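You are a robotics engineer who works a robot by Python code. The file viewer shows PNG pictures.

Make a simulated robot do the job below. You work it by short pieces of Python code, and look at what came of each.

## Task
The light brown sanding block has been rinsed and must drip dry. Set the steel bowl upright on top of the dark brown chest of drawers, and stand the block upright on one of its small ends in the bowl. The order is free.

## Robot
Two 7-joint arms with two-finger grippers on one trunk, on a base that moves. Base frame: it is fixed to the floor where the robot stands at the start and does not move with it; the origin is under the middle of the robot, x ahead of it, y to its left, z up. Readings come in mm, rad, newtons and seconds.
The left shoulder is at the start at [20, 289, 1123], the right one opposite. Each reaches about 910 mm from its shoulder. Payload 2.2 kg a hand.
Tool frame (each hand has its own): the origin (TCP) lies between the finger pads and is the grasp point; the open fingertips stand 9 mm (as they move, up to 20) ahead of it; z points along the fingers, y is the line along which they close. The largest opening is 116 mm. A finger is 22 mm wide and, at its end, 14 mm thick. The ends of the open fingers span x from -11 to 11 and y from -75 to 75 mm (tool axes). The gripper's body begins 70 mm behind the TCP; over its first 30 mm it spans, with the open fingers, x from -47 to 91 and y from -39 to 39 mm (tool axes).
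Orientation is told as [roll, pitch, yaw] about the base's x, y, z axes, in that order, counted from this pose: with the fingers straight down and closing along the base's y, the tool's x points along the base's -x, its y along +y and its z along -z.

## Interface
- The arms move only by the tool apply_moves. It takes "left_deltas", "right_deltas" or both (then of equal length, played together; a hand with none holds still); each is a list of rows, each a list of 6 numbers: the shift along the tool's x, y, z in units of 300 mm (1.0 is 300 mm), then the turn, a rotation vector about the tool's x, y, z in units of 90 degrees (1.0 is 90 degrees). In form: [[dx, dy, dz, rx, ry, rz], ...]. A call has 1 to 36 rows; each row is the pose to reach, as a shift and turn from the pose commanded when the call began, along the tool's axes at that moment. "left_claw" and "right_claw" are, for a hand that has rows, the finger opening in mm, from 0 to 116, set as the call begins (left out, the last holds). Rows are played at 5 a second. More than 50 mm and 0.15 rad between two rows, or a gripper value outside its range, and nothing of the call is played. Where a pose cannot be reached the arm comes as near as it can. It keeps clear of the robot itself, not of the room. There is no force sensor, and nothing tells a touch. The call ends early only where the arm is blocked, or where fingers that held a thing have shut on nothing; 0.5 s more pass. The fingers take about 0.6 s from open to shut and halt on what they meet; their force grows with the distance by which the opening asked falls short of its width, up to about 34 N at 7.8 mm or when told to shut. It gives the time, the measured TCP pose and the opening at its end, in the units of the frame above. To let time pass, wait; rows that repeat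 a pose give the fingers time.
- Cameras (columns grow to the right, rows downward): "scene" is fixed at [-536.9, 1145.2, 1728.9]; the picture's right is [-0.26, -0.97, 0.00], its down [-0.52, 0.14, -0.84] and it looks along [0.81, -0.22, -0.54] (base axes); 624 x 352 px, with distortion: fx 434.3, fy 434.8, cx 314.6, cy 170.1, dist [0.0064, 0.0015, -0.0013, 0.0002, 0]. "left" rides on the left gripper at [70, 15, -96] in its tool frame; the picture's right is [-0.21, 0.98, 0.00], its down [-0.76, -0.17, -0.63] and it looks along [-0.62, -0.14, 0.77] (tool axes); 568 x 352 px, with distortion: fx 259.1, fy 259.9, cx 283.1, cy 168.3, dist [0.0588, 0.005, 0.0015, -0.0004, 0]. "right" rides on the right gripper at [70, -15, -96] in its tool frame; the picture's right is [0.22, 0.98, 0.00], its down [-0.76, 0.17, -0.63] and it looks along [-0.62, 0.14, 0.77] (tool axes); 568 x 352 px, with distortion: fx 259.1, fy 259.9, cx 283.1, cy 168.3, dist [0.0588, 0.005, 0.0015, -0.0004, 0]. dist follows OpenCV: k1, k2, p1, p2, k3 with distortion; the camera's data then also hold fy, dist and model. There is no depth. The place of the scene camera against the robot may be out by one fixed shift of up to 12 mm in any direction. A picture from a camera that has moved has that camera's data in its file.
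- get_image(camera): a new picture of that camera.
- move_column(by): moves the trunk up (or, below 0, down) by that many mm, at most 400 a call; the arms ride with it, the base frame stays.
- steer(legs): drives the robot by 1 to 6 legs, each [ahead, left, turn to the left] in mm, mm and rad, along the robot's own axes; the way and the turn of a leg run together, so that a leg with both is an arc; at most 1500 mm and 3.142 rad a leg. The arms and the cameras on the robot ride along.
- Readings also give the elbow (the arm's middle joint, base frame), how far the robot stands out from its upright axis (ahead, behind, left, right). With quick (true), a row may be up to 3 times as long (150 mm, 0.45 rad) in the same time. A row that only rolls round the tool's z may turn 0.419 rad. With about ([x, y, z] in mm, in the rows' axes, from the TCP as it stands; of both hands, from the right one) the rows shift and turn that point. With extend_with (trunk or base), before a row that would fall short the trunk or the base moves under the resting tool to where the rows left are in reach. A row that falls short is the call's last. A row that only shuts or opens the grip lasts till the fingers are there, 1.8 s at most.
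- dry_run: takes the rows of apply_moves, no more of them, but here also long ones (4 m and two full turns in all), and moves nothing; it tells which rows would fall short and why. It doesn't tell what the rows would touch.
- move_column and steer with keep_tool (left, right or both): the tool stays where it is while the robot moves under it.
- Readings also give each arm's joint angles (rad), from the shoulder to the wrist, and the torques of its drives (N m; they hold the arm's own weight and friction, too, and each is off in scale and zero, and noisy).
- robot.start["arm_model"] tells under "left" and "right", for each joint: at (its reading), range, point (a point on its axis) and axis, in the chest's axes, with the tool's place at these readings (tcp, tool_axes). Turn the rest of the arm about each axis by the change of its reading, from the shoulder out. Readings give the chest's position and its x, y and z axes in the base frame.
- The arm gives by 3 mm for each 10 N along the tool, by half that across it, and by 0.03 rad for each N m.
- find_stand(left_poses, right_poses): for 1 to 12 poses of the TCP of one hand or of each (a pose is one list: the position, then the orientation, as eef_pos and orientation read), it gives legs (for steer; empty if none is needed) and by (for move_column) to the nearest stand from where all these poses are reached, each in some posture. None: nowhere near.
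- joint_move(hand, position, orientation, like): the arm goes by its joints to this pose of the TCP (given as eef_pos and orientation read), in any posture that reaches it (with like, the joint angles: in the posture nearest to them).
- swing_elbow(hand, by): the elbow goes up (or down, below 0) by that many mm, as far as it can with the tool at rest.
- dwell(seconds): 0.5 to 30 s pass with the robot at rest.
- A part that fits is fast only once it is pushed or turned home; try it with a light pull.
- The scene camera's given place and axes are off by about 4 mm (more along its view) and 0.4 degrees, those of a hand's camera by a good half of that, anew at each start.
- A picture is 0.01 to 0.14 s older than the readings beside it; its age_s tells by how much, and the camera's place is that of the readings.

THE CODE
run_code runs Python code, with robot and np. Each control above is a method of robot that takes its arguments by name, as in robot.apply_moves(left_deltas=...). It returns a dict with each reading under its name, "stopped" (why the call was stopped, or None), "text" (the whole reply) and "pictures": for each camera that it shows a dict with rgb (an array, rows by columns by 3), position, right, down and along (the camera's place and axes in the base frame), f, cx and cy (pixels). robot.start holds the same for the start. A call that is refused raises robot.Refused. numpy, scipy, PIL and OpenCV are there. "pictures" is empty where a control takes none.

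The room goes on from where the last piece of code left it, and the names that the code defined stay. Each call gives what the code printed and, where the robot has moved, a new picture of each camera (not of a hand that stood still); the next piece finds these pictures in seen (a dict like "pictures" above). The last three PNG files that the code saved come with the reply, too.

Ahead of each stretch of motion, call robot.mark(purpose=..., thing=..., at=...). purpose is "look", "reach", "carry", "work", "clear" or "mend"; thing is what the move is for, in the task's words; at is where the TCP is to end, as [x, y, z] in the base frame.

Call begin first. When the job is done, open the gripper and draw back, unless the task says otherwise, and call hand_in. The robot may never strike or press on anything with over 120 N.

Request:
begin()

```text
The code runs in /workdir/runs/start0.
t: 0.0
left_eef_pos: [384.3, 532.0, 1228.8]
left_orientation: [0.0, -0.001, -0.001]
left_gripper_width: 114.4
left_joint angles: [2.904, -0.007, -0.723, 1.585, 0.166, -1.382, -0.738]
left_joint torques: [9.06, -5.01, -1.25, -6.89, -0.11, 0.35, -0.04]
left_elbow: [130.6, 307.5, 1469.4]
right_eef_pos: [327.0, 33.8, 1210.2]
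right_orientation: [0.001, 0.001, 0.001]
right_gripper_width: 114.1
right_joint angles: [2.37, 0.122, 1.543, 1.611, 2.365, 1.607, -1.648]
right_joint torques: [13.08, 3.56, 10.72, -4.01, 0.01, -0.06, 0.19]
right_elbow: [274.7, -304.6, 1381.3]
trunk travel left (down, up): [-266.0, 224.0]
robot x, y, heading: [1.6, -3.3, 0.002]
stands out: [440.0, 274.0, 607.0, 361.0]
chest position: [3.5, 2.1, 1121.4]
chest axes: [[1.0, 0.0, -0.0031], [0.0, 1.0, -0.0021], [0.0031, 0.0021, 1.0]]
at 0 s; pictures: scene, right, left
```

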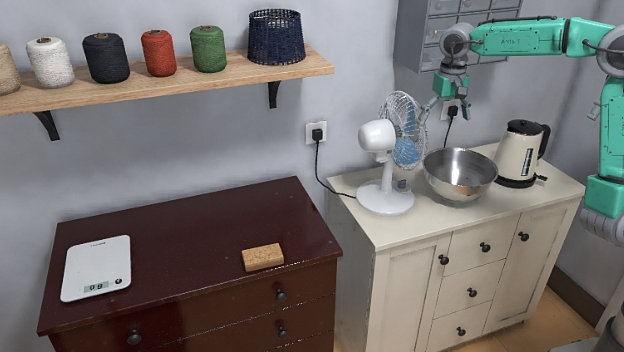

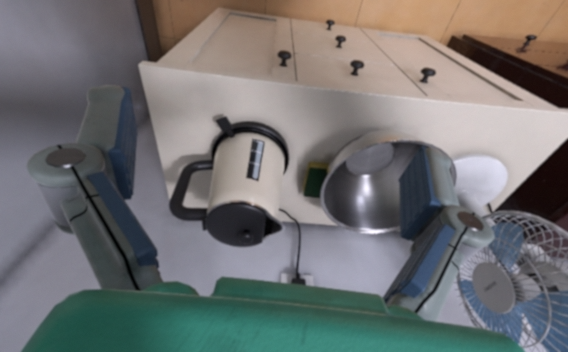

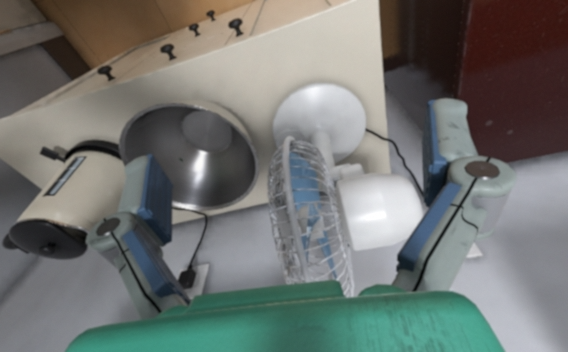

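```python
import json, cv2
from PIL import Image
S=robot.start
print(S.keys())
for k,v in S.items():
    if k not in('pictures','text'): print(k,v)
for c,p in S['pictures'].items():
    print(c,{k:v for k,v in p.items() if k!='rgb'})
    im=Image.fromarray(p['rgb']); im.resize((im.width*3,im.height*3),Image.LANCZOS).save(f'{c}0.png')
```

```text
dict_keys(['stopped', 'text', 't', 'left_eef_pos', 'left_orientation', 'left_gripper_width', 'left_joint angles', 'left_joint torques', 'left_elbow', 'right_eef_pos', 'right_orientation', 'right_gripper_width', 'right_joint angles', 'right_joint torques', 'right_elbow', 'trunk travel left (down, up)', 'robot x, y, heading', 'stands out', 'chest position', 'chest axes', 'pictures', 'arm_model'])
stopped None
t 0.0
left_eef_pos [384.3, 532.0, 1228.8]
left_orientation [0.0, -0.001, -0.001]
left_gripper_width 114.4
left_joint angles [2.904, -0.007, -0.723, 1.585, 0.166, -1.382, -0.738]
left_joint torques [9.06, -5.01, -1.25, -6.89, -0.11, 0.35, -0.04]
left_elbow [130.6, 307.5, 1469.4]
right_eef_pos [327.0, 33.8, 1210.2]
right_orientation [0.001, 0.001, 0.001]
right_gripper_width 114.1
right_joint angles [2.37, 0.122, 1.543, 1.611, 2.365, 1.607, -1.648]
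right_joint torques [13.08, 3.56, 10.72, -4.01, 0.01, -0.06, 0.19]
right_elbow [274.7, -304.6, 1381.3]
trunk travel left (down, up) [-266.0, 224.0]
robot x, y, heading [1.6, -3.3, 0.002]
stands out [440.0, 274.0, 607.0, 361.0]
chest position [3.5, 2.1, 1121.4]
chest axes [[1.0, 0.0, -0.0031], [0.0, 1.0, -0.0021], [0.0031, 0.0021, 1.0]]
arm_model {'left': {'at': [2.90353, -0.0075, -0.72222, 1.58406, 0.16546, -1.38213, -0.73775], 'range': [[-1.15192, 2.96706], [-0.40143, 2.56563], [-2.56563, 2.56563], [0.03491, 2.51327], [-2.86234, 2.86234], [-2.00713, 2.00713], [-3.00197, 3.00197]], 'point': [[16.5, 213.3, 1.5], [16.5, 286.3, 1.7], [41.9, 285.2, 107.9], [124.0, 303.5, 350.4], [209.9, 374.6, 361.3], [376.2, 525.7, 319.8], [376.5, 525.9, 264.8]], 'axis': [[0.0, -1.0, -0.0021], [-0.9725, -0.0005, 0.2327], [-0.2327, 0.0095, -0.9725], [-0.6415, 0.75, 0.1609], [-0.7278, -0.6614, 0.1813], [0.6727, -0.7399, 0.0012], [-0.0055, -0.0034, 1.0]], 'slides': [False, False, False, False, False, False, False], 'tcp': [377.3, 526.4, 112.2], 'tool_axes': [[-1.0, -0.0001, -0.0055], [-0.0001, 1.0, 0.0034], [0.0055, 0.0034, -1.0]]}, 'right': {'at': [2.37033, 0.1213, 1.54339, 1.61094, 2.36527, 1.60832, -1.64777], 'range': [[-1.15192, 2.96706], [-0.40143, 2.56563], [-2.56563, 2.56563], [0.03491, 2.51327], [-2.86234, 2.86234], [-2.00713, 2.00713], [-3.00197, 3.00197]], 'point': [[16.5, -217.9, 0.6], [16.5, -290.9, 0.5], [91.8, -304.3, 78.4], [270.8, -304.5, 262.5], [300.6, -200.0, 289.3], [318.0, 27.7, 298.7], [318.3, 27.9, 243.7]], 'axis': [[0.0, -1.0, -0.0021], [0.7192, 0.0014, -0.6948], [0.6897, -0.1225, 0.7137], [-0.7166, 0.0257, 0.697], [0.0761, 0.9962, 0.0414], [-0.9971, 0.0763, -0.0044], [0.0047, 0.0036, -1.0]], 'slides': [False, False, False, False, False, False, False], 'tcp': [319.0, 28.4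, 91.1], 'tool_axes': [[-1.0, -0.0005, -0.0047], [-0.0005, 1.0, 0.0036], [0.0047, 0.0036, -1.0]]}}
scene {'position': array([-536.9, 1145.2, 1728.9]), 'right': array([-0.2578, -0.9662,  0.    ]), 'down': array([-0.5224,  0.1394, -0.8413]), 'along': array([ 0.8128, -0.2169, -0.5406]), 'f': 434.3, 'cx': 314.6, 'cy': 170.1, 'fy': 434.8, 'dist': array([ 0.0064,  0.0015, -0.0013,  0.0002,  0.    ]), 'model': 'radial', 'age_s': 0.048}
right {'position': array([ 256.1,   16.5, 1305.3]), 'right': array([-0.215 ,  0.9766, -0.0017]), 'down': array([0.7565, 0.1676, 0.632 ]), 'along': array([ 0.6176,  0.1347, -0.7749]), 'f': 259.1, 'cx': 283.1, 'cy': 168.3, 'fy': 259.9, 'dist': array([ 0.0588,  0.005 ,  0.0015, -0.0004,  0.    ]), 'model': 'radial', 'age_s': 0.023}
left {'position': array([ 315.1,  546.7, 1324.5]), 'right': array([ 2.154e-01,  9.765e-01, -7.000e-04]), 'down': array([ 0.7571, -0.1666,  0.6317]), 'along': array([ 0.6167, -0.1365, -0.7752]), 'f': 259.1, 'cx': 283.1, 'cy': 168.3, 'fy': 259.9, 'dist': array([ 0.0588,  0.005 ,  0.0015, -0.0004,  0.    ]), 'model': 'radial', 'age_s': 0.03}
at 0 s; pictures: scene0.png, right0.png, left0.png
```

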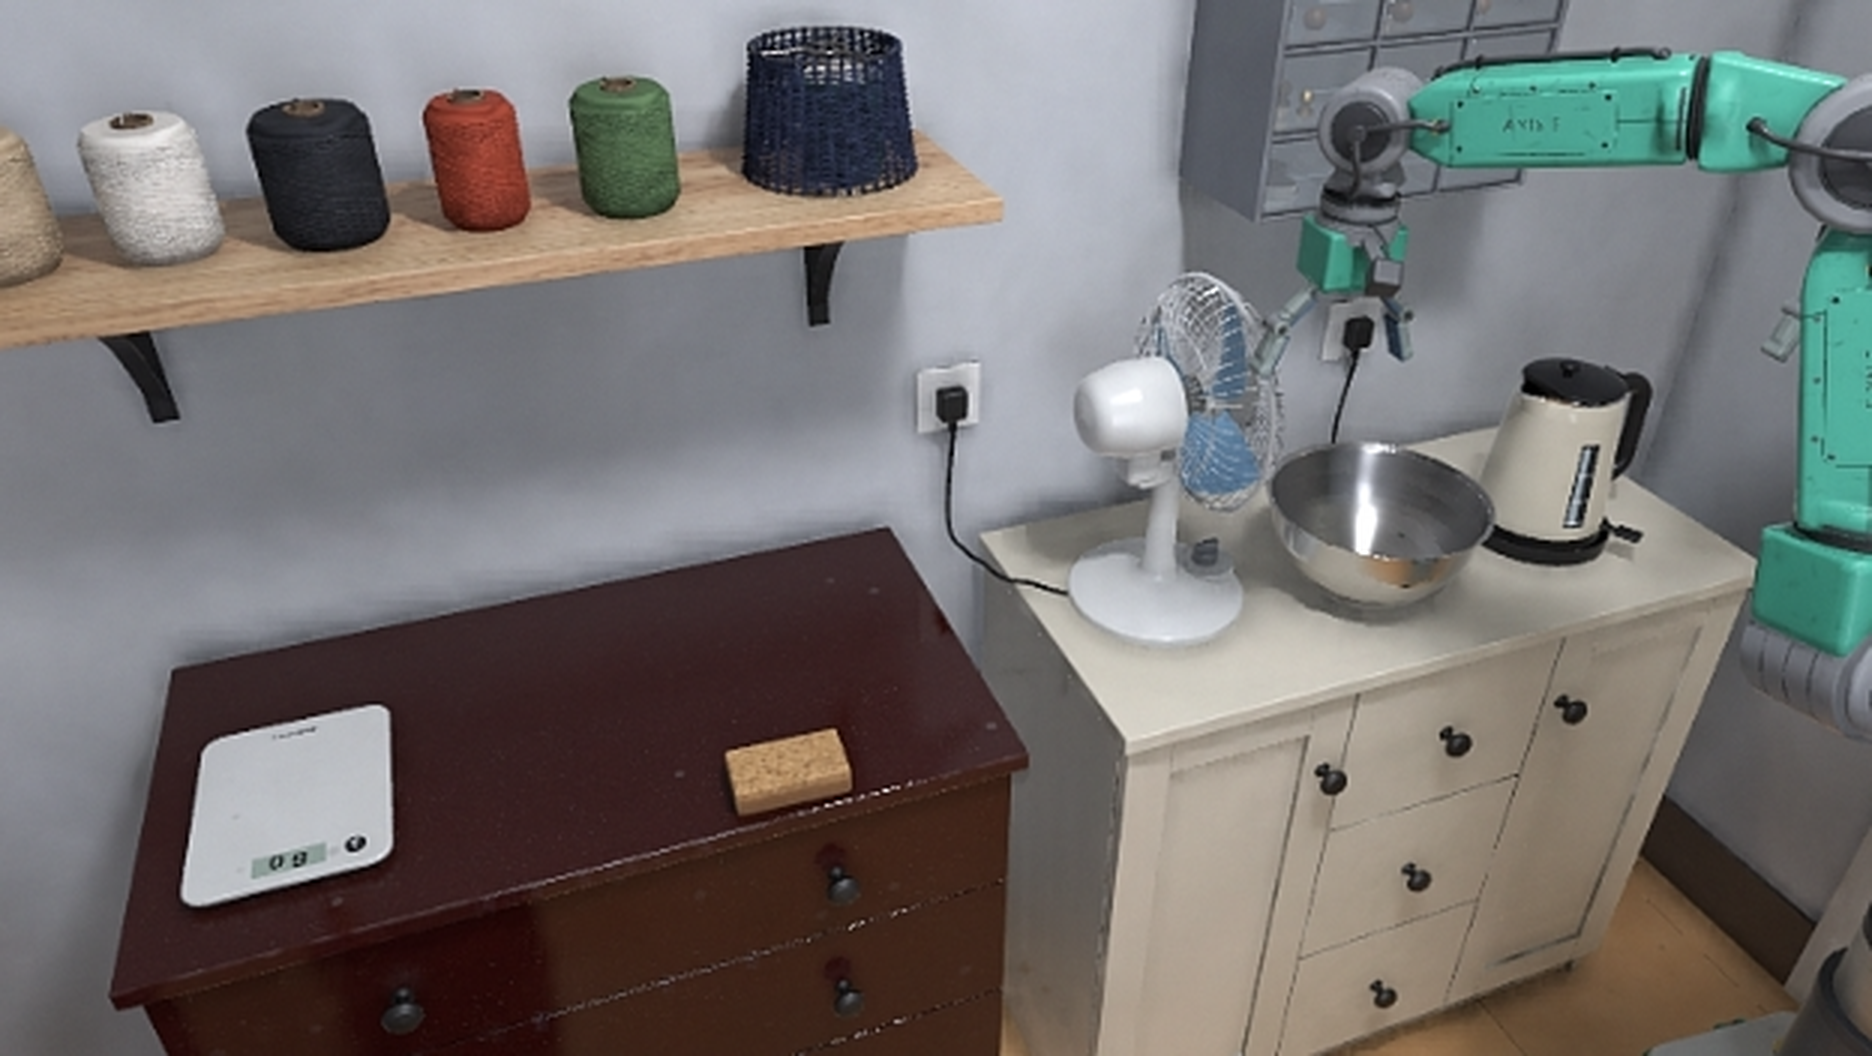

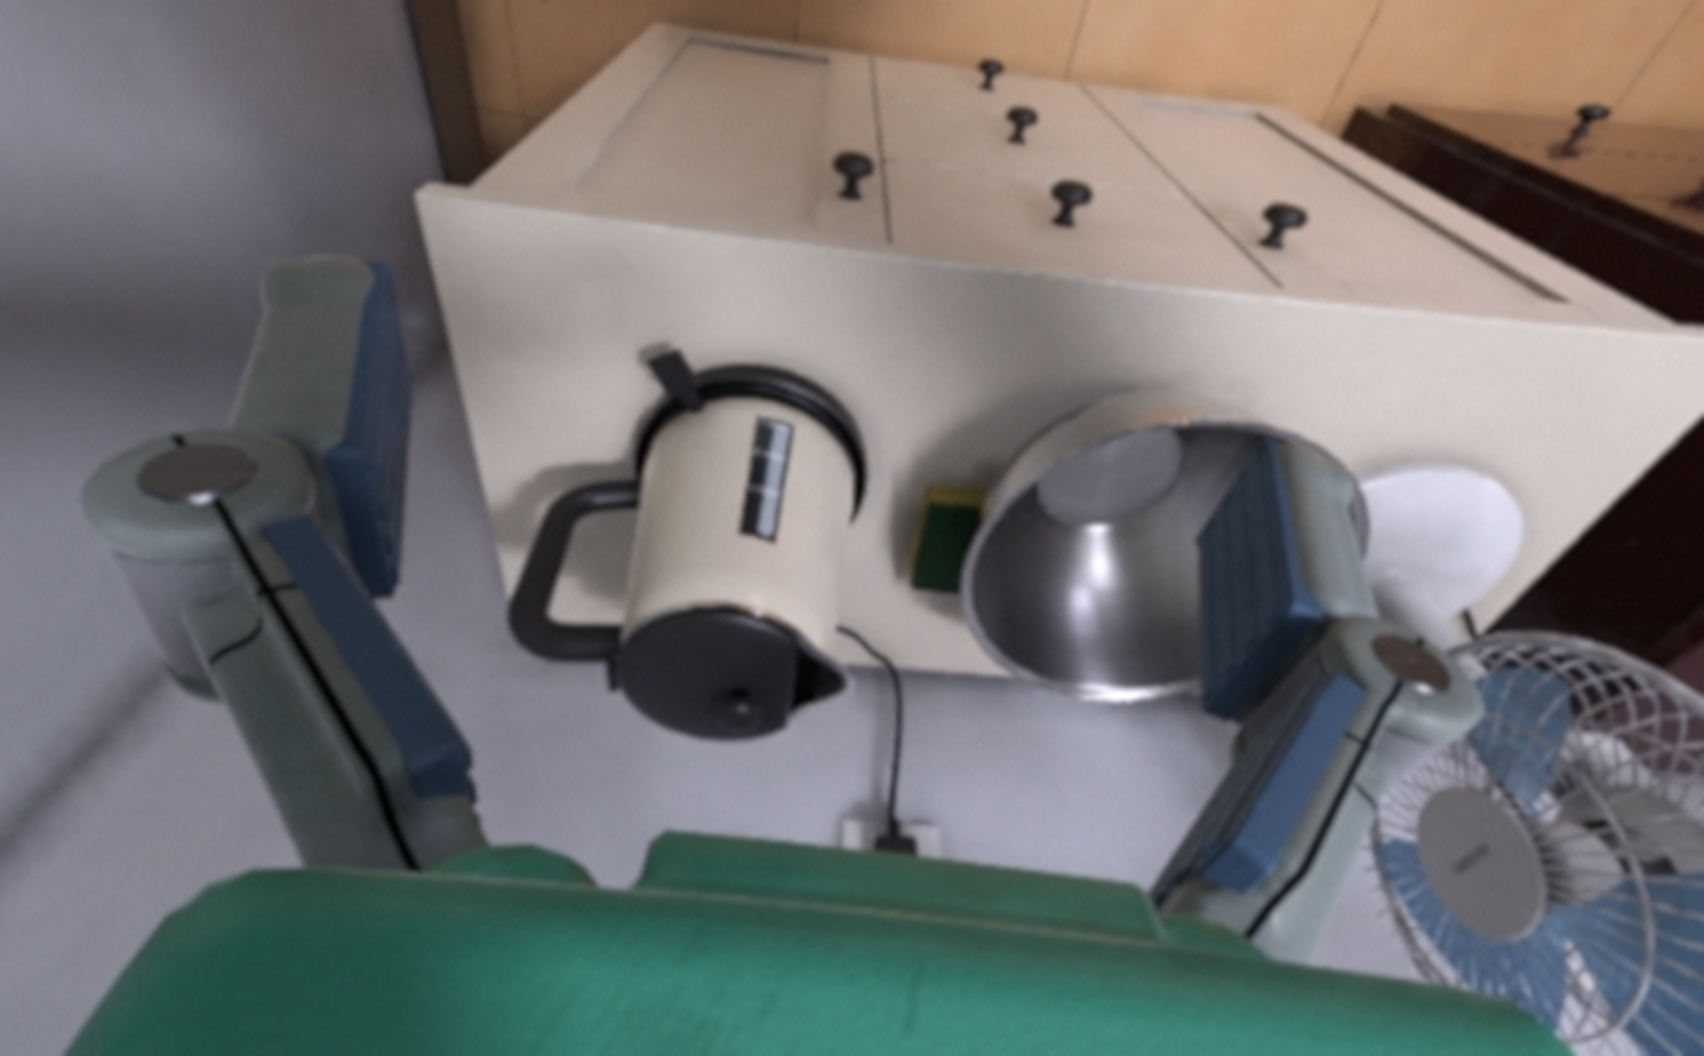

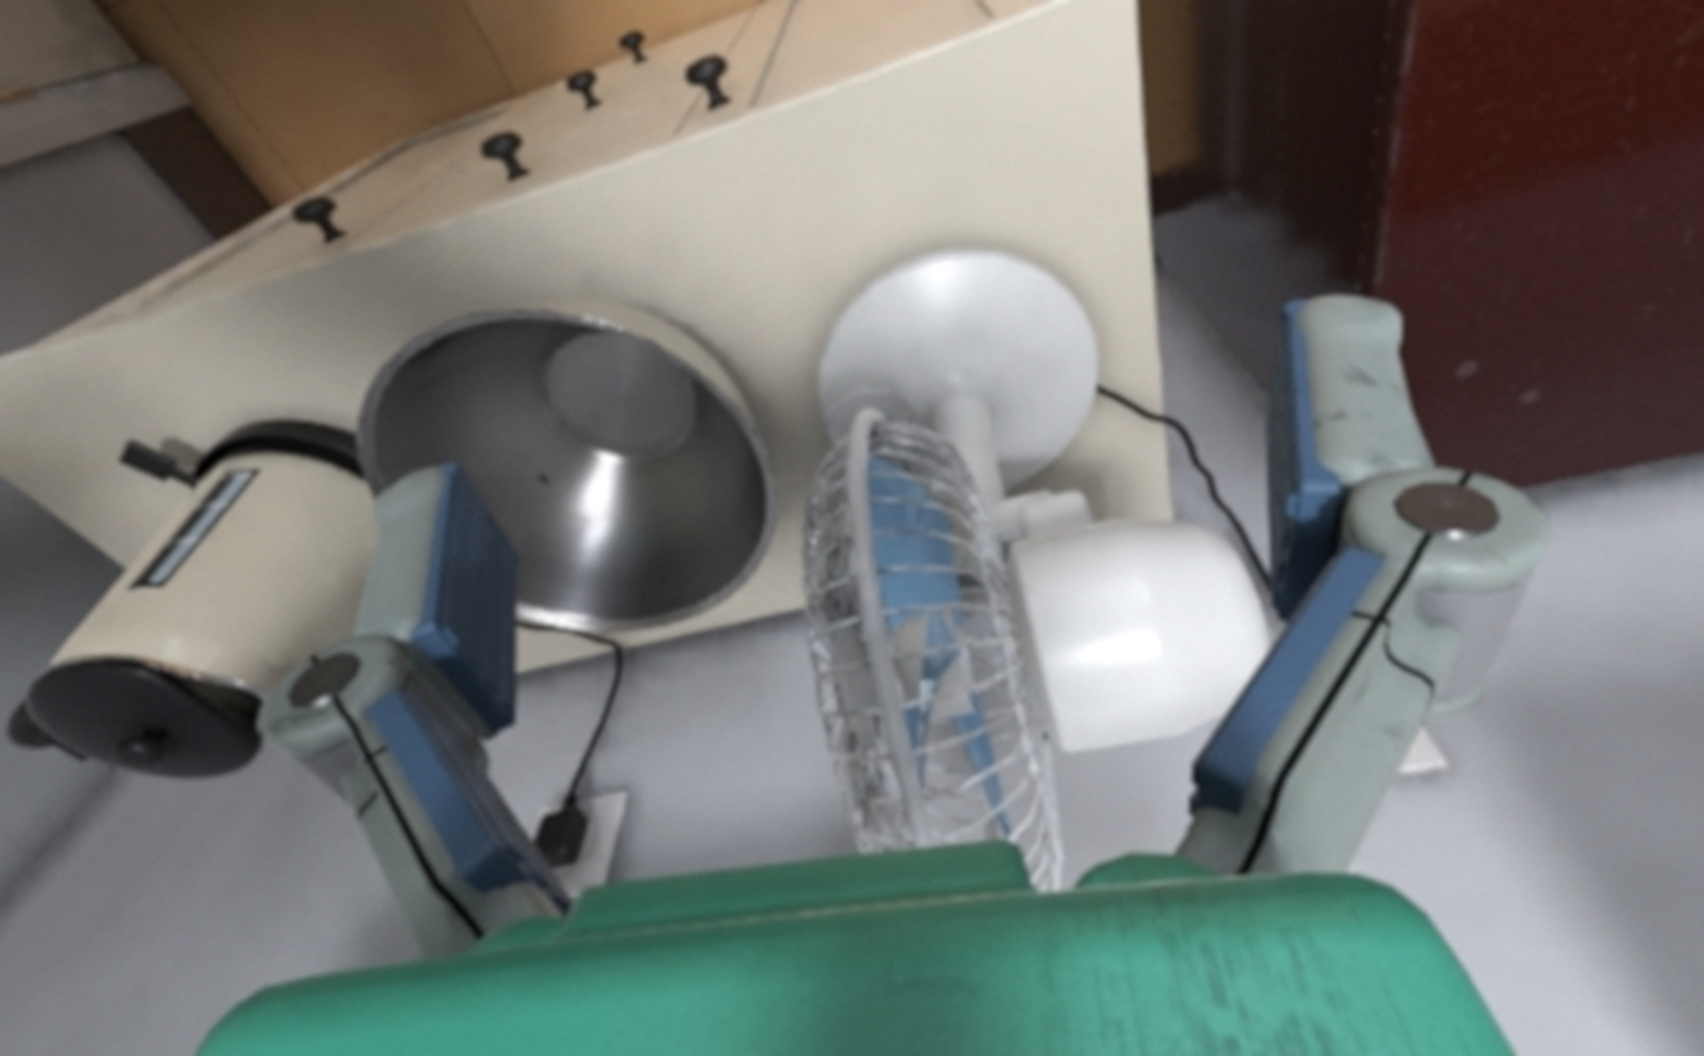

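```python
from scipy.spatial.transform import Rotation as Rot
from scipy.optimize import least_squares
P0=S['pictures']
def K(p): return np.array([[p['f'],0,p['cx']],[0,p.get('fy',p['f']),p['cy']],[0,0,1.]])
def Rc(p):
    M=np.array([p['right'],p['down'],p['along']],float)
    u,s,vt=np.linalg.svd(M); return u@vt
def ray(p,uv):
    n=cv2.undistortPoints(np.array([[uv]],float),K(p),np.array(p['dist'],float))[0,0]
    d=Rc(p).T@np.array([n[0],n[1],1]); return np.array(p['position'],float),d/np.linalg.norm(d)
def proj(p,X):
    X=np.atleast_2d(np.array(X,float)); Y=(X-p['position'])@Rc(p).T
    return cv2.projectPoints(Y,np.zeros(3),np.zeros(3),K(p),np.array(p['dist'],float))[0][:,0]
def onz(p,uv,z):
    o,d=ray(p,uv); return o+d*(z-o[2])/d[2]
def tri(obs):
    A=np.zeros((3,3));b=np.zeros(3)
    for p,uv in obs:
        o,d=ray(p,uv);M=np.eye(3)-np.outer(d,d);A+=M;b+=M@o
    X=np.linalg.solve(A,b)
    return X.round(1),[np.round(proj(p,X)[0]-uv,1) for p,uv in obs]
def u3(x,y,s=3): return ((x+.5)/s-.5,(y+.5)/s-.5)
sc,L,R=P0['scene'],P0['left'],P0['right']
print('knob R',tri([(sc,u3(1573,711)),(L,u3(314,212)),(R,u3(853,166))]))
print('knob M',tri([(sc,u3(1457,744)),(L,u3(502,147)),(R,u3(1071,195))]))
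print('knob L',tri([(sc,u3(1332,781)),(L,u3(706,70)),(R,u3(1284,217))]))
print('cab front right',tri([(sc,u3(1760,561)),(R,u3(417,194))]))
print('cab back left',tri([(sc,u3(979,536)),(L,u3(1171,530))]))
print('kettle knob',tri([(sc,u3(1568,368)),(L,u3(140,747)),(R,u3(738,706))]))
print('spot1',tri([(sc,u3(874,590)),(L,u3(1467,369))]))
print('spot2',tri([(sc,u3(830,581)),(L,u3(1530,396))]))
def crop(p,box,s,name,pts=None):
    im=Image.fromarray(p['rgb']).crop(box); im=im.resize((im.width*s,im.height*s),Image.BICUBIC)
    a=np.array(im)
    if pts is not None:
        for q in pts:
            cv2.circle(a,(int(round((q[0]-box[0]+.5)*s-.5)),int(round((q[1]-box[1]+.5)*s-.5))),2,(255,0,0),-1)
    Image.fromarray(a).save(name)
crop(sc,(225,225,305,285),14,'a.png')
crop(sc,(410,135,510,215),12,'b.png')
```

```text
knob R (array([447.8,  60.9, 640.4]), [array([3.2, 0.4]), array([ 2.8, -1.1]), array([0.4, 3.6])])
knob M (array([430.3, 239.5, 643.4]), [array([2.6, 0.5]), array([ 2.5, -1.3]), array([-0.5,  2.9])])
knob L (array([412. , 417.4, 643.1]), [array([2.4, 0.8]), array([ 2.3, -1.3]), array([-1. ,  2.8])])
cab front right (array([ 496.8, -213.2,  777.9]), [array([4.6, 1.9]), array([5.7, 8.2])])
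cab back left (array([842.7, 732.6, 769.9]), [array([-0.6, -1. ]), array([-1. , -1.5])])
kettle knob (array([ 645.3,   35.8, 1022.2]), [array([ 3.1, -1.3]), array([ 7.4, -2.5]), array([1.1, 0.5])])
spot1 (array([682.6, 907. , 824.3]), [array([-0.3, -0.5]), array([-0.6, -0.7])])
spot2 (array([715.4, 953.5, 823.9]), [array([-0.3, -0.6]), array([-0.8, -1. ])])
at 0 s; pictures: a.png, b.png
```

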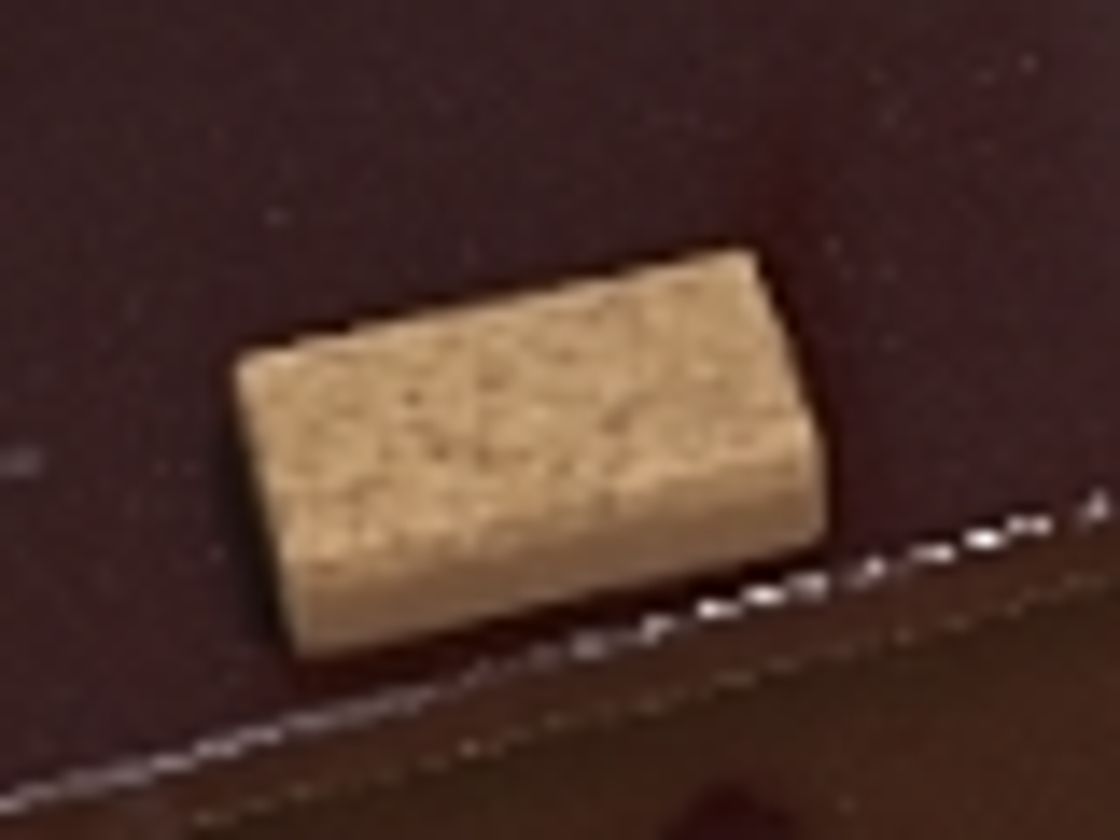

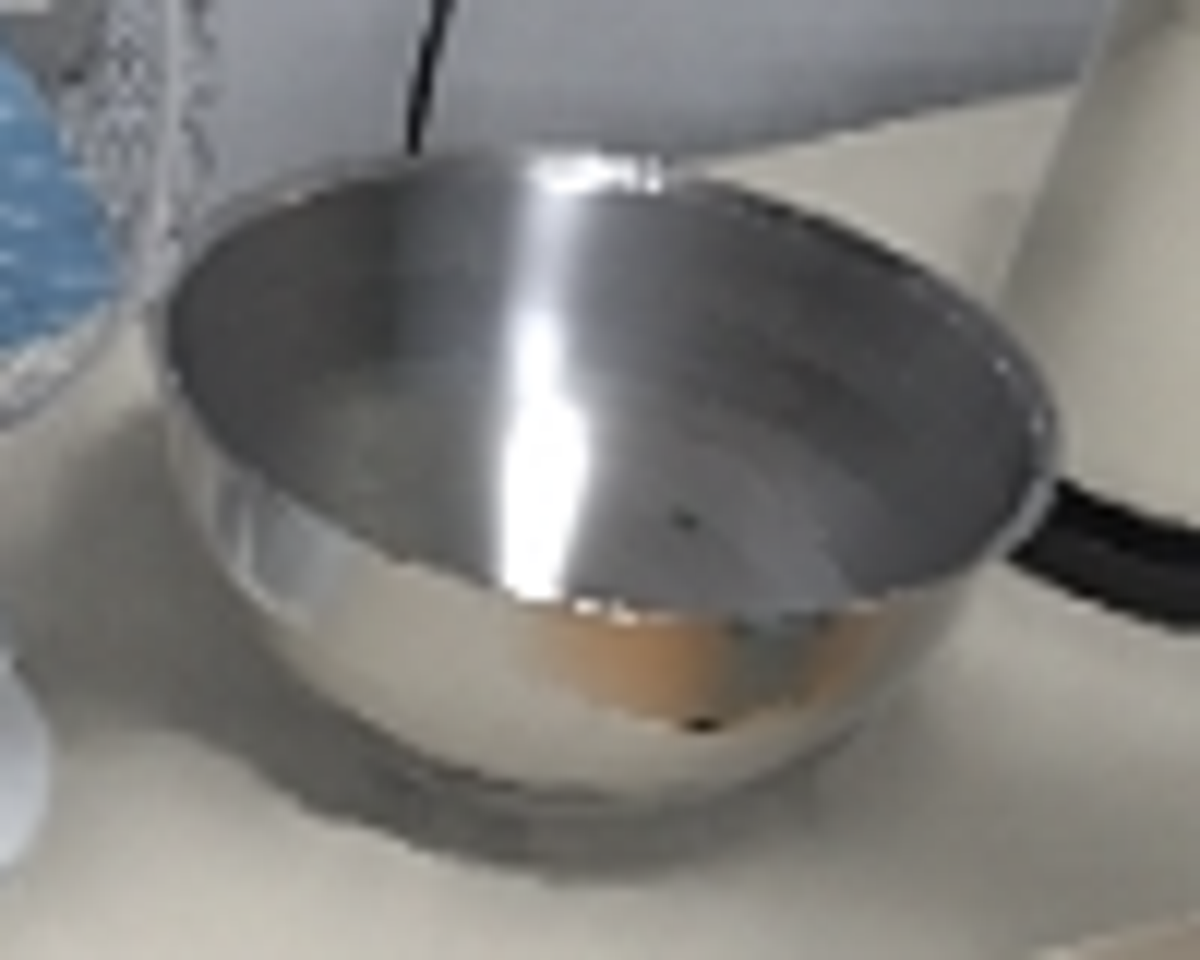

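```python
def uc(x,y,box,s): return ((x+.5)/s-.5+box[0],(y+.5)/s-.5+box[1])
bb=(410,135)
rim_s=[uc(x,y,bb,12) for x,y in [(150,340),(190,245),(300,180),(450,152),(600,155),(760,185),(900,245),(1010,330),(1060,430),(1030,520),(940,585),(780,618),(620,612),(450,575),(300,505),(190,415)]]
rim_l=[u3(x,y) for x,y in [(358,430),(380,372),(440,325),(520,308),(600,320),(680,357),(745,420),(776,500),(760,565),(700,615),(620,632),(540,622)]]
rim_r=[u3(x,y) for x,y in [(962,590),(985,530),(1040,470),(1120,430),(1200,418),(1290,432),(1350,475),(1371,530),(985,650),(1040,687),(1110,701),(1180,694)]]
def fitcircle(obs,x0):
    def res(x):
        return np.array([np.linalg.norm(onz(p,uv,x[2])[:2]-x[:2])-x[3] for p,l in obs for uv in l])
    r=least_squares(res,x0); return r.x.round(1),np.sqrt(np.mean(r.fun**2)).round(2)
print(fitcircle([(sc,rim_s),(L,rim_l),(R,rim_r)],[620,300,890,130]))
print('sl',fitcircle([(sc,rim_s),(L,rim_l)],[620,300,890,130]))
print('lr',fitcircle([(L,rim_l),(R,rim_r)],[620,300,890,130]))
print('sr',fitcircle([(sc,rim_s),(R,rim_r)],[620,300,890,130]))
bot_l=[u3(x,y) for x,y in [(546,380),(560,345),(590,332),(560,420),(600,450),(650,458),(685,440),(696,405)]]
bot_r=[u3(x,y) for x,y in [(1038,490),(1055,517),(1095,523),(1140,510),(1170,485),(1181,455),(1170,433)]]
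print('bot',fitcircle([(L,bot_l),(R,bot_r)],[620,300,780,50]))
for z in (824,):
    print('chest',[onz(sc,u3(*q),z).round() for q in [(173,668),(888,526),(1028,755),(110,996)]])
    print('scale',[onz(sc,u3(*q),z+15).round() for q in [(202,738),(390,702),(392,860),(180,908)]])
ab=(225,225)
print('block bottom',[onz(sc,uc(*q,ab,14),824).round(1) for q in [(300,660),(826,535)]])
for z in(849,854,859):
    print('block top',z,[onz(sc,uc(*q,ab,14),z).round(1) for q in [(234,360),(750,248),(815,430),(287,562)]])
print('chest edge left cam',[onz(L,u3(*q),824).round() for q in [(1414,0),(1372,290),(1540,483),(1703,455)]])
print('cab',[onz(sc,u3(*q),772).round() for q in [(979,536),(1128,742),(1760,561)]])
print('fan top',tri([(sc,u3(1195,272)),(L,u3(915,840))]))
print('fan hub',tri([(sc,u3(1245,392)),(R,u3(1478,860))]))
print('socket',tri([(sc,u3(1357,332)),(L,u3(560,835))]))
```

```text
(array([593.6, 306.1, 909.7, 131.9]), np.float64(5.35))
sl (array([604.5, 297.5, 900.5, 133.3]), np.float64(4.81))
lr (array([587.2, 301.8, 919.3, 131.3]), np.float64(3.41))
sr (array([592.2, 309.8, 909.6, 132. ]), np.float64(3.16))
bot (array([589.2, 302.1, 791.8,  57.2]), np.float64(3.52))
chest [array([ 735., 1668.,  824.]), array([809., 860., 824.]), array([369., 818., 824.]), array([ 294., 1625.,  824.])]
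scale [array([ 588., 1608.,  839.]), array([ 597., 1433.,  839.]), array([ 373., 1413.,  839.]), array([ 363., 1583.,  839.])]
block bottom [array([ 360.9, 1106.4,  824. ]), array([367.9, 996.8, 824. ])]
block top 849 [array([ 424.2, 1109.8,  849. ]), array([430.3, 999.6, 849. ]), array([372.8, 997.2, 849. ]), array([ 363.3, 1106.6,  849. ])]
block top 854 [array([ 418.8, 1110. ,  854. ]), array([ 424.8, 1000.5,  854. ]), array([367.7, 998. , 854. ]), array([ 358.2, 1106.8,  854. ])]
block top 859 [array([ 413.3, 1110.2,  859. ]), array([ 419.3, 1001.3,  859. ]), array([362.5, 998.8, 859. ]), array([ 353.1, 1107. ,  859. ])]
chest edge left cam [array([443., 821., 824.]), array([608., 835., 824.]), array([805., 987., 824.]), array([ 800., 1086.,  824.])]
cab [array([832., 733., 772.]), array([413., 690., 772.]), array([ 518., -215.,  772.])]
fan top (array([ 743.6,  496.5, 1125.1]), [array([2.1, 7.2]), array([ 5.2, 17.1])])
fan hub (array([ 634.8,  485.4, 1055.4]), [array([-0.2, -1.2]), array([-0.6, -2.6])])
socket (array([1027.1,   83.3,  897.7]), [array([1.4, 0.4]), array([2. , 0.7])])
at 0 s; pictures: none, as the robot has not moved
```

```python
def avg(cam,n=4):
    ps=[robot.get_image(camera=cam)['pictures'][cam] for _ in range(n)]
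    p=dict(ps[-1]); p['rgb']=np.mean([q['rgb'].astype(float) for q in ps],0).round().astype(np.uint8); return p
sc=avg('scene');L=avg('left');R=avg('right')
print(L['position'],R['position'])
crop(sc,(400,10,510,130),9,'a.png')
crop(L,(100,80,280,230),7,'b.png')
crop(R,(290,110,470,250),7,'c.png')
print('base bit',[ (z,onz(sc,u3(1795,1012),z).round(),onz(sc,u3(1645,1050),z).round()) for z in (200,300,400)])
# wall plane through the chest's back edge + 20
def onplane(p,uv,p0,n):
    o,d=ray(p,uv); return o+d*((np.array(p0)-o)@n)/(d@n)
n=np.array([np.cos(.095),np.sin(.095),0])
for w in (825,860):
  print(w,'shelf back corner',onplane(sc,u3(918,130),[w,860,0],n).round(),'bracket',onplane(sc,u3(820,322),[w,860,0],n).round(),'socket',onplane(sc,u3(950,398),[w,860,0],n).round(), 'wallbox',onplane(sc,u3(1180,175),[w,860,0],n).round())
  z=onplane(sc,u3(918,130),[w,860,0],n)[2]
  print('shelf front',onz(sc,u3(1002,200),z).round(),onz(sc,u3(0,325),z).round())
  z=onplane(sc,u3(1180,175),[w,860,0],n)[2]
  print('box front',onz(sc,u3(1258,222),z).round(),onz(sc,u3(1525,183),z).round())
```

```text
[ 315.1  546.7 1324.5] [ 256.1   16.5 1305.3]
base bit [(200, array([ 251., -257.,  200.]), array([254., -21., 200.])), (300, array([ 200., -166.,  300.]), array([202.,  55., 300.])), (400, array([148., -74., 400.]), array([150., 131., 400.]))]
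825 shelf back corner [ 830.  810. 1313.] bracket [ 818.  931. 1108.] socket [833. 773. 981.] wallbox [ 861.  483. 1226.]
shelf front [ 594.  788. 1313.] [ 521. 1600. 1313.]
box front [ 693.  464. 1226.] [ 728.  106. 1226.]
860 shelf back corner [ 866.  802. 1302.] bracket [ 854.  925. 1091.] socket [869. 763. 962.] wallbox [ 898.  465. 1213.]
shelf front [ 624.  778. 1302.] [ 549. 1612. 1302.]
box front [ 725.  447. 1213.] [ 761.   79. 1213.]
at 0 s; pictures: a.png, b.png, c.png
```

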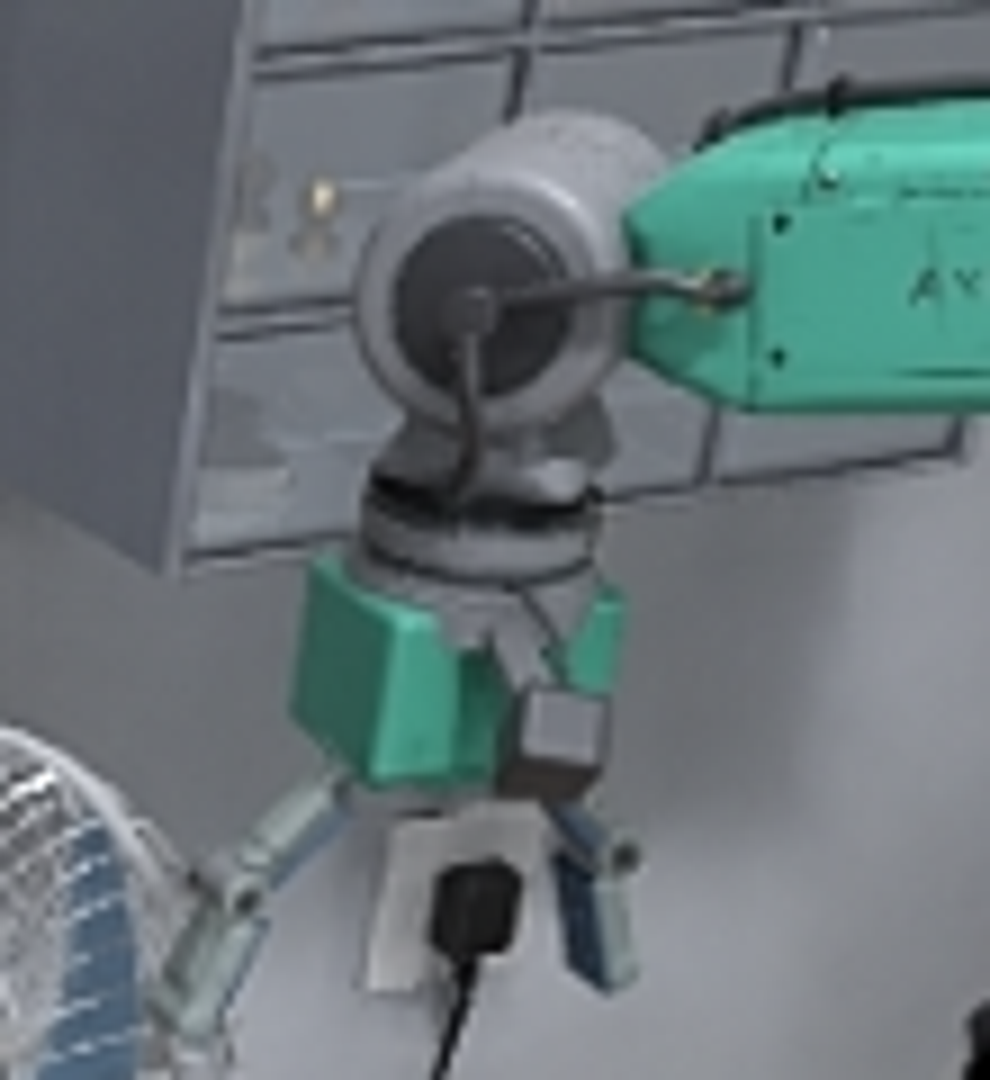

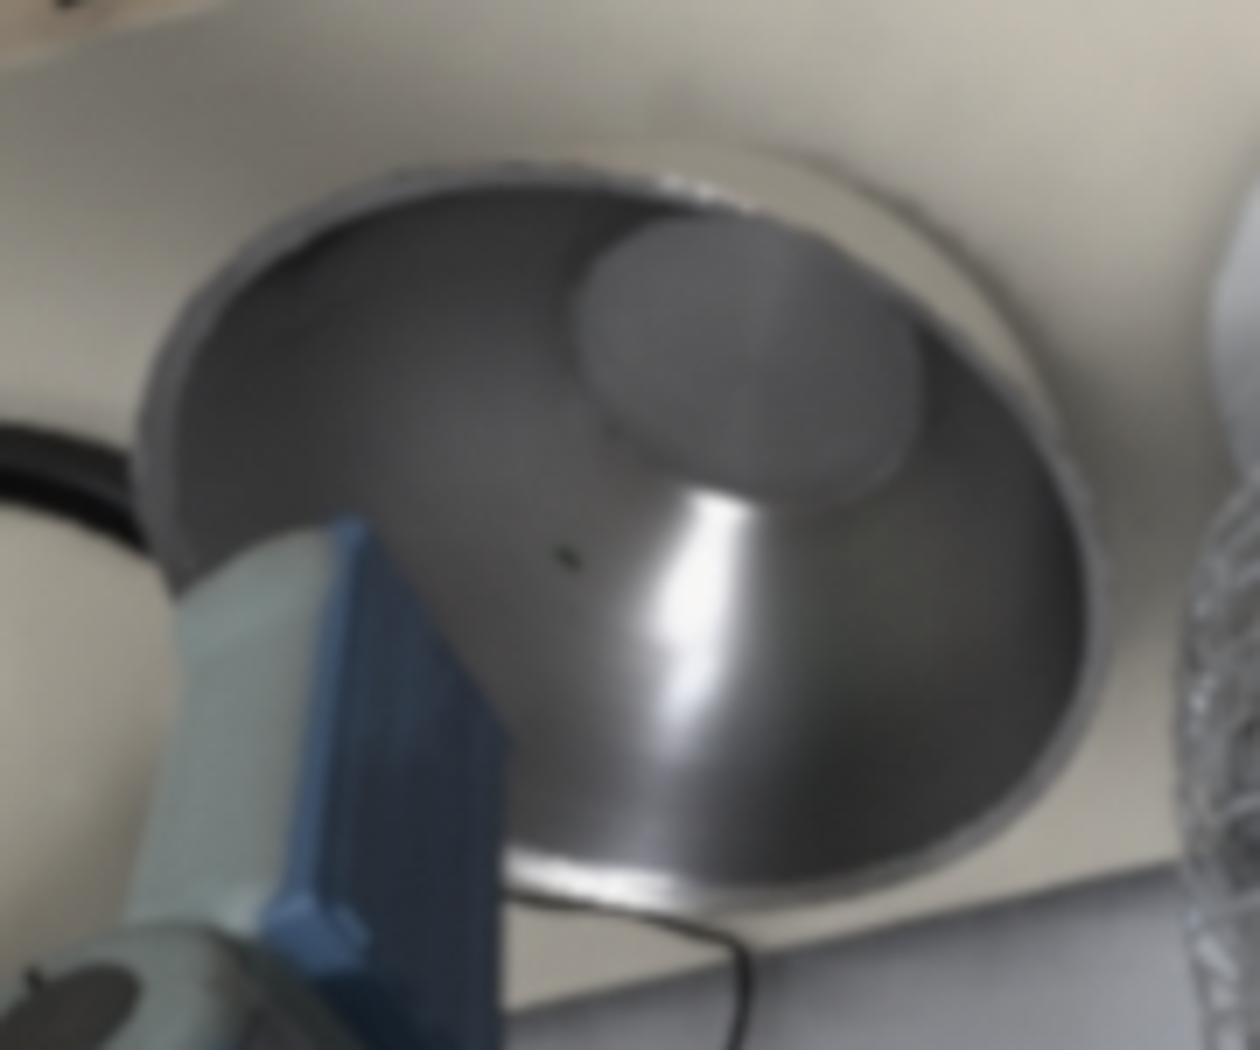

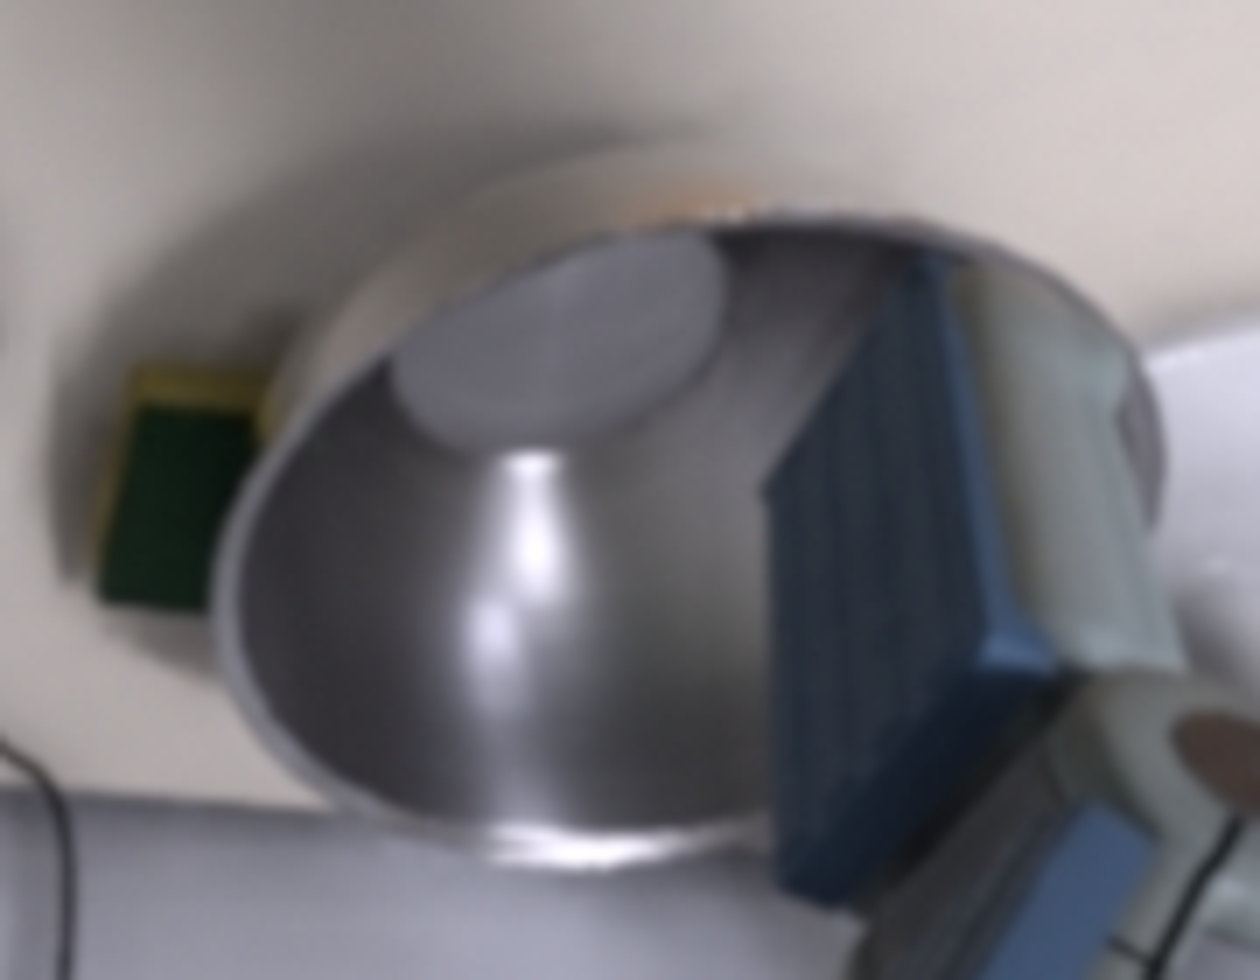

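```python
def adj(p,x):
    q=dict(p); M=Rc(p)@Rot.from_rotvec(x[3:6]).as_matrix().T
    q['right'],q['down'],q['along']=M; q['position']=np.array(p['position'])+x[:3]; return q
rim_l=[uc(x,y,(100,80),7) for x,y in [(130,480),(160,365),(240,260),(370,185),(520,160),(700,182),(860,265),(1000,380),(1080,495),(1110,620),(1070,760),(960,865),(760,915),(560,895)]]
rim_r=[uc(x,y,(290,110),7) for x,y in [(210,600),(240,495),(330,385),(480,280),(650,222),(800,208),(930,222),(1060,275),(1140,360),(1168,460),(240,705),(340,810),(500,862),(620,868),(750,842)]]
bot_l=[uc(x,y,(100,80),7) for x,y in [(573,320),(600,255),(670,217),(605,410),(700,482),(800,508),(890,470),(922,380)]]
bot_r=[uc(x,y,(290,110),7) for x,y in [(392,375),(430,430),(520,452),(620,420),(700,350),(725,285),(708,242)]]
feats=[[('s',u3(1573,711)),('l',u3(314,212)),('r',u3(853,166))],
[('s',u3(1457,744)),('l',u3(502,147)),('r',u3(1071,195))],
[('s',u3(1332,781)),('l',u3(706,70)),('r',u3(1284,217))],
[('s',u3(1418,879)),('l',u3(582,81)),('r',u3(1022,118))],
[('s',u3(1385,996)),('l',u3(632,40)),('r',u3(991,68))],
[('s',u3(874,590)),('l',u3(1467,369))],[('s',u3(830,581)),('l',u3(1530,396))],
[('s',u3(1568,366)),('l',u3(140,747)),('r',u3(738,706))],
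[('s',u3(1357,332)),('l',u3(560,835))],
[('s',u3(847,999)),('r',u3(1593,113))]]
cams={'s':sc,'l':L,'r':R}
print(tri([(cams[c],uv) for c,uv in feats[-1]]))
feats=feats[:-1]
X0=[tri([(cams[c],uv) for c,uv in f])[0] for f in feats]
def circ_res(p,pts,c):
    out=[]
    for uv in pts:
        X=onz(p,uv,c[2]); a=np.arctan2(X[1]-c[1],X[0]-c[0])
        aa=a+np.array([-.01,0,.01]); Q=proj(p,np.c_[c[0]+c[3]*np.cos(aa),c[1]+c[3]*np.sin(aa),np.full(3,c[2])])
        t=Q[2]-Q[0];t/=np.linalg.norm(t); e=np.array(uv)-Q[1]; out.append(t[0]*e[1]-t[1]*e[0])
    return np.array(out)
def res(x):
    C={k:adj(cams[k],x[6*i:6*i+6]) for i,k in enumerate('slr')}
    r=[x[0:3]/8,x[3:6]/.006,x[6:9]/3,x[9:12]/.005,x[12:15]/3,x[15:18]/.005]
    for k,pts in(('s',rim_s),('l',rim_l),('r',rim_r)): r.append(circ_res(C[k],pts,x[18:22])/.7)
    for k,pts in(('l',bot_l),('r',bot_r)): r.append(circ_res(C[k],pts,[x[18],x[19],x[22],x[23]])/.7)
    for j,f in enumerate(feats):
        for k,uv in f: r.append((proj(C[k],x[24+3*j:27+3*j])[0]-uv)/.6)
    return np.concatenate(r)
r=least_squares(res,np.r_[np.zeros(18),595,303,910,132,785,57,np.ravel(X0)],x_scale=np.r_[np.tile([1,1,1,.001,.001,.001],3),np.ones(6+3*len(X0))])
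np.set_printoptions(suppress=True,precision=3,linewidth=150)
print(r.x[:18].reshape(3,6)); print(r.x[18:24]); print(r.x[24:].reshape(-1,3)); print(r.fun.round(1))
BA0=r.x.copy()
scA=adj(sc,BA0[:6]);LA=adj(L,BA0[6:12]);RA=adj(R,BA0[12:18])
print('cab front right',tri([(scA,u3(1760,561)),(RA,u3(417,194))]))
print('cab back left',tri([(scA,u3(979,536)),(LA,u3(1171,530))]))
for z in(775,785):
  print(z,[onz(scA,u3(*q),z).round() for q in [(1128,742),(1400,664),(1700,578)]],[onz(LA,u3(*q),z).round() for q in [(1060,5),(520,190),(20,358),(1138,20),(1160,350)]],[onz(RA,u3(*q),z).round() for q in [(417,194),(1100,283),(1690,340)]])
```

```text
(array([390.5, 949.1, 336.4]), [array([18.7, 22.5]), array([ 5.5, 29.5])])
[[-4.812 -2.526 10.423 -0.003  0.    -0.007]
 [-3.411 -1.147 -0.023 -0.003  0.004 -0.002]
 [ 4.088  1.503 -1.443  0.002  0.001 -0.001]]
[583.33  299.958 922.692 129.867 795.294  56.664]
[[ 439.185   59.53   655.151]
 [ 423.052  235.202  656.959]
 [ 405.901  410.669  655.319]
 [ 422.139  235.591  420.677]
 [ 421.283  235.447  184.234]
 [ 668.158  893.925  838.048]
 [ 701.139  939.92   836.879]
 [ 631.594   34.579 1033.001]
 [ 817.1    208.897 1017.397]]
[-0.6 -0.3  1.3 -0.5  0.1 -1.1 -1.1 -0.4 -0.  -0.6  0.8 -0.4  1.4  0.5 -0.5  0.4  0.2 -0.2 -0.2 -1.5 -1.1 -0.6  0.   0.7  0.6  0.3 -0.1 -0.2  0.4
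  0.5  0.4  0.4 -0.2 -0.3  0.8 -2.  -2.  -0.   1.3  2.2 -0.6 -1.1 -0.5 -0.3 -0.4  0.4  0.1  0.7  0.7  0.6 -0.3  0.3  0.2 -0.1  0.   0.4  0.4  0.9
 -0.9  0.1  0.5  1.1  0.   0.7  0.4 -0.5 -0.3 -0.9  1.1  0.8 -0.4 -0.7  0.6  0.4 -1.1 -0.9  0.5 -0.2  0.1 -0.2  0.1 -0.1 -0.1  0.   0.  -0.2  0.1
  0.2  0.  -0.4  0.6  0.4  0.2  0.6  0.3 -0.3  0.1  0.3 -0.2  0.4  0.3 -0.1 -0.   0.3 -0.3 -0.   0.2  0.4  0.1  0.1  0.   0.1  0.   0.1  0.   0.
  0.7  0.9  0.2  0.1  0.1  0.4  0.7  0.3  0.4  0.2]
cab front right (array([ 479.2, -204.1,  803.6]), [array([1.6, 0.7]), array([2.1, 3.1])])
cab back left (array([817.1, 722.2, 791. ]), [array([-0.4, -0.6]), array([-0.6, -0.9])])
775 [array([413., 674., 775.]), array([453., 320., 775.]), array([ 505., -141.,  775.])] [array([403., 649., 775.]), array([430., 288., 775.]), array([ 473., -129.,  775.]), array([421., 694., 775.]), array([645., 715., 775.])] [array([ 487., -220.,  775.]), array([446., 239., 775.]), array([406., 658., 775.])]
785 [array([403., 679., 785.]), array([442., 328., 785.]), array([ 494., -127.,  785.])] [array([401., 647., 785.]), array([428., 293., 785.]), array([ 470., -117.,  785.]), array([419., 691., 785.]), array([639., 712., 785.])] [array([ 482., -215.,  785.]), array([442., 235., 785.]), array([403., 646., 785.])]
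at 0 s; pictures: none, as the robot has not moved
```

```python
R0=np.diag([-1.,1,-1])
def o2R(o): return Rot.from_euler('xyz',o).as_matrix()@R0
def R2o(M): return Rot.from_matrix(M@R0.T).as_euler('xyz')
def rz(a): return Rot.from_euler('z',a,degrees=True).as_matrix()
def ry(a): return Rot.from_euler('y',a,degrees=True).as_matrix()
def rx(a): return Rot.from_euler('x',a,degrees=True).as_matrix()
AM=S['arm_model']
def fk(h,q):
    m=AM[h];M=np.eye(3);t=np.zeros(3);pts=[]
    for i in range(7):
        p=np.array(m['point'][i]);a=np.array(m['axis'][i]);a=a/np.linalg.norm(a)
        pts.append(M@p+t)
        Ri=cv2.Rodrigues(a*(q[i]-m['at'][i]))[0]
        t=t+M@(p-Ri@p);M=M@Ri
    return M@np.array(m['tcp'])+t,M@np.array(m['tool_axes']).T,np.array(pts)
def ik(h,p,M,q0,ch=(0,0,1121,0)):
    C=rz(ch[3]);pc=C.T@(np.array(p)-ch[:3]);Mc=C.T@M
    rg=np.array(AM[h]['range']);q0=np.clip(q0,rg[:,0]+.03,rg[:,1]-.03)
    def f(q):
        a,B,_=fk(h,q); return np.r_[(a-pc),300*cv2.Rodrigues(B@Mc.T)[0].ravel(),3*(q-q0)]
    r=least_squares(f,q0,bounds=(rg[:,0]+.02,rg[:,1]-.02))
    pts=fk(h,r.x)[2]@C.T+ch[:3]
    return r.x,np.linalg.norm(r.fun[:6]),pts
def slerp(A,B,s): return A@Rot.from_rotvec(s*Rot.from_matrix(A.T@B).as_rotvec()).as_matrix()
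def sim(h,q,keys,n=12):
    for (p0,M0,c0),(p1,M1,c1) in zip(keys[:-1],keys[1:]):
        w=0
        for s in np.linspace(0,1,n+1)[1:]:
            q,e,pts=ik(h,np.array(p0)*(1-s)+np.array(p1)*s,slerp(M0,M1,s),q,np.array(c0)*(1-s)+np.array(c1)*s);w=max(w,e)
        print(h,np.round(p1),'q',q.round(2),'err',round(w,1),'elbow',pts[3].round(),'wrist',pts[5].round())
    return q
qL=np.array(S['left_joint angles']);qR=np.array(S['right_joint angles'])
c0=(3,2,1121,0)
def rimgrip(c,az,yaw,tilt=8,r=125,z=903):
    u=np.array([np.cos(np.radians(az)),np.sin(np.radians(az)),0]);t=np.cross([0,0,1],u)
    return np.array([c[0],c[1],z])+r*u, Rot.from_rotvec(t*np.radians(tilt)).as_matrix()@rz(yaw)@R0
print('A: left takes the bowl')
c1=(-80,1000,1121,5)
for az,yaw in((150,60),(180,-90)):
    g,M=rimgrip((583,300),az,yaw); g2,M2=rimgrip((520,1240),az,yaw,z=950)
    sim('left',qL,[(S['left_eef_pos'],R0,c0),(g+[0,0,100],M,c0),(g,M,c0),(g+[-150,0,200],M,c0),(g+[-230,1000,200],M,c1),(g2,M2,c1)])
Mp=rz(-87)@R0@ry(60)
print(Mp)
```

```text
A: left takes the bowl
left [ 475.  362. 1003.] q [ 2.54 -0.31 -0.53  1.94  0.88 -0.88  0.14] err 0.0 elbow [ 240.  191. 1397.] wrist [ 450.  377. 1209.]
left [475. 362. 903.] q [ 2.37 -0.21 -0.43  1.97  1.02 -0.64  0.  ] err 0.0 elbow [ 288.  223. 1362.] wrist [ 450.  377. 1109.]
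left [ 325.  362. 1103.] q [ 2.95 -0.38 -0.62  2.25  0.66 -1.03  0.08] err 16.8 elbow [ 110.  169. 1456.] wrist [ 312.  391. 1302.]
left [ 245. 1362. 1103.] q [ 2.95 -0.38 -0.5   2.18  0.66 -1.02  0.13] err 16.4 elbow [  14. 1173. 1454.] wrist [ 228. 1386. 1304.]
left [ 412. 1302.  950.] q [ 2.46 -0.35 -0.28  1.83  0.83 -0.74  0.34] err 1.2 elbow [ 161. 1192. 1372.] wrist [ 387. 1317. 1156.]
left [ 458.  300. 1003.] q [ 2.74  0.05  0.    2.05 -0.08 -0.56 -1.53] err 0.0 elbow [ 189.  306. 1446.] wrist [ 429.  300. 1209.]
left [458. 300. 903.] q [ 2.51  0.05 -0.    2.08 -0.1  -0.3  -1.51] err 0.0 elbow [ 258.  305. 1399.] wrist [ 429.  300. 1109.]
left [ 308.  300. 1103.] q [ 2.95 -0.38 -0.45  2.25  0.65 -0.96 -2.39] err 68.2 elbow [ 112.  165. 1454.] wrist [ 336.  348. 1279.]
left [ 228. 1300. 1103.] q [ 2.95 -0.38 -0.33  2.18  0.63 -0.97 -2.32] err 67.7 elbow [  16. 1169. 1452.] wrist [ 253. 1340. 1284.]
left [ 395. 1240.  950.] q [ 2.56 -0.38 -0.06  1.9   0.64 -0.6  -1.99] err 49.2 elbow [ 133. 1171. 1389.] wrist [ 366. 1240. 1156.]
[[-0.026  0.999 -0.045]
 [ 0.499  0.052  0.865]
 [ 0.866  0.    -0.5  ]]
at 0 s; pictures: none, as the robot has not moved
```

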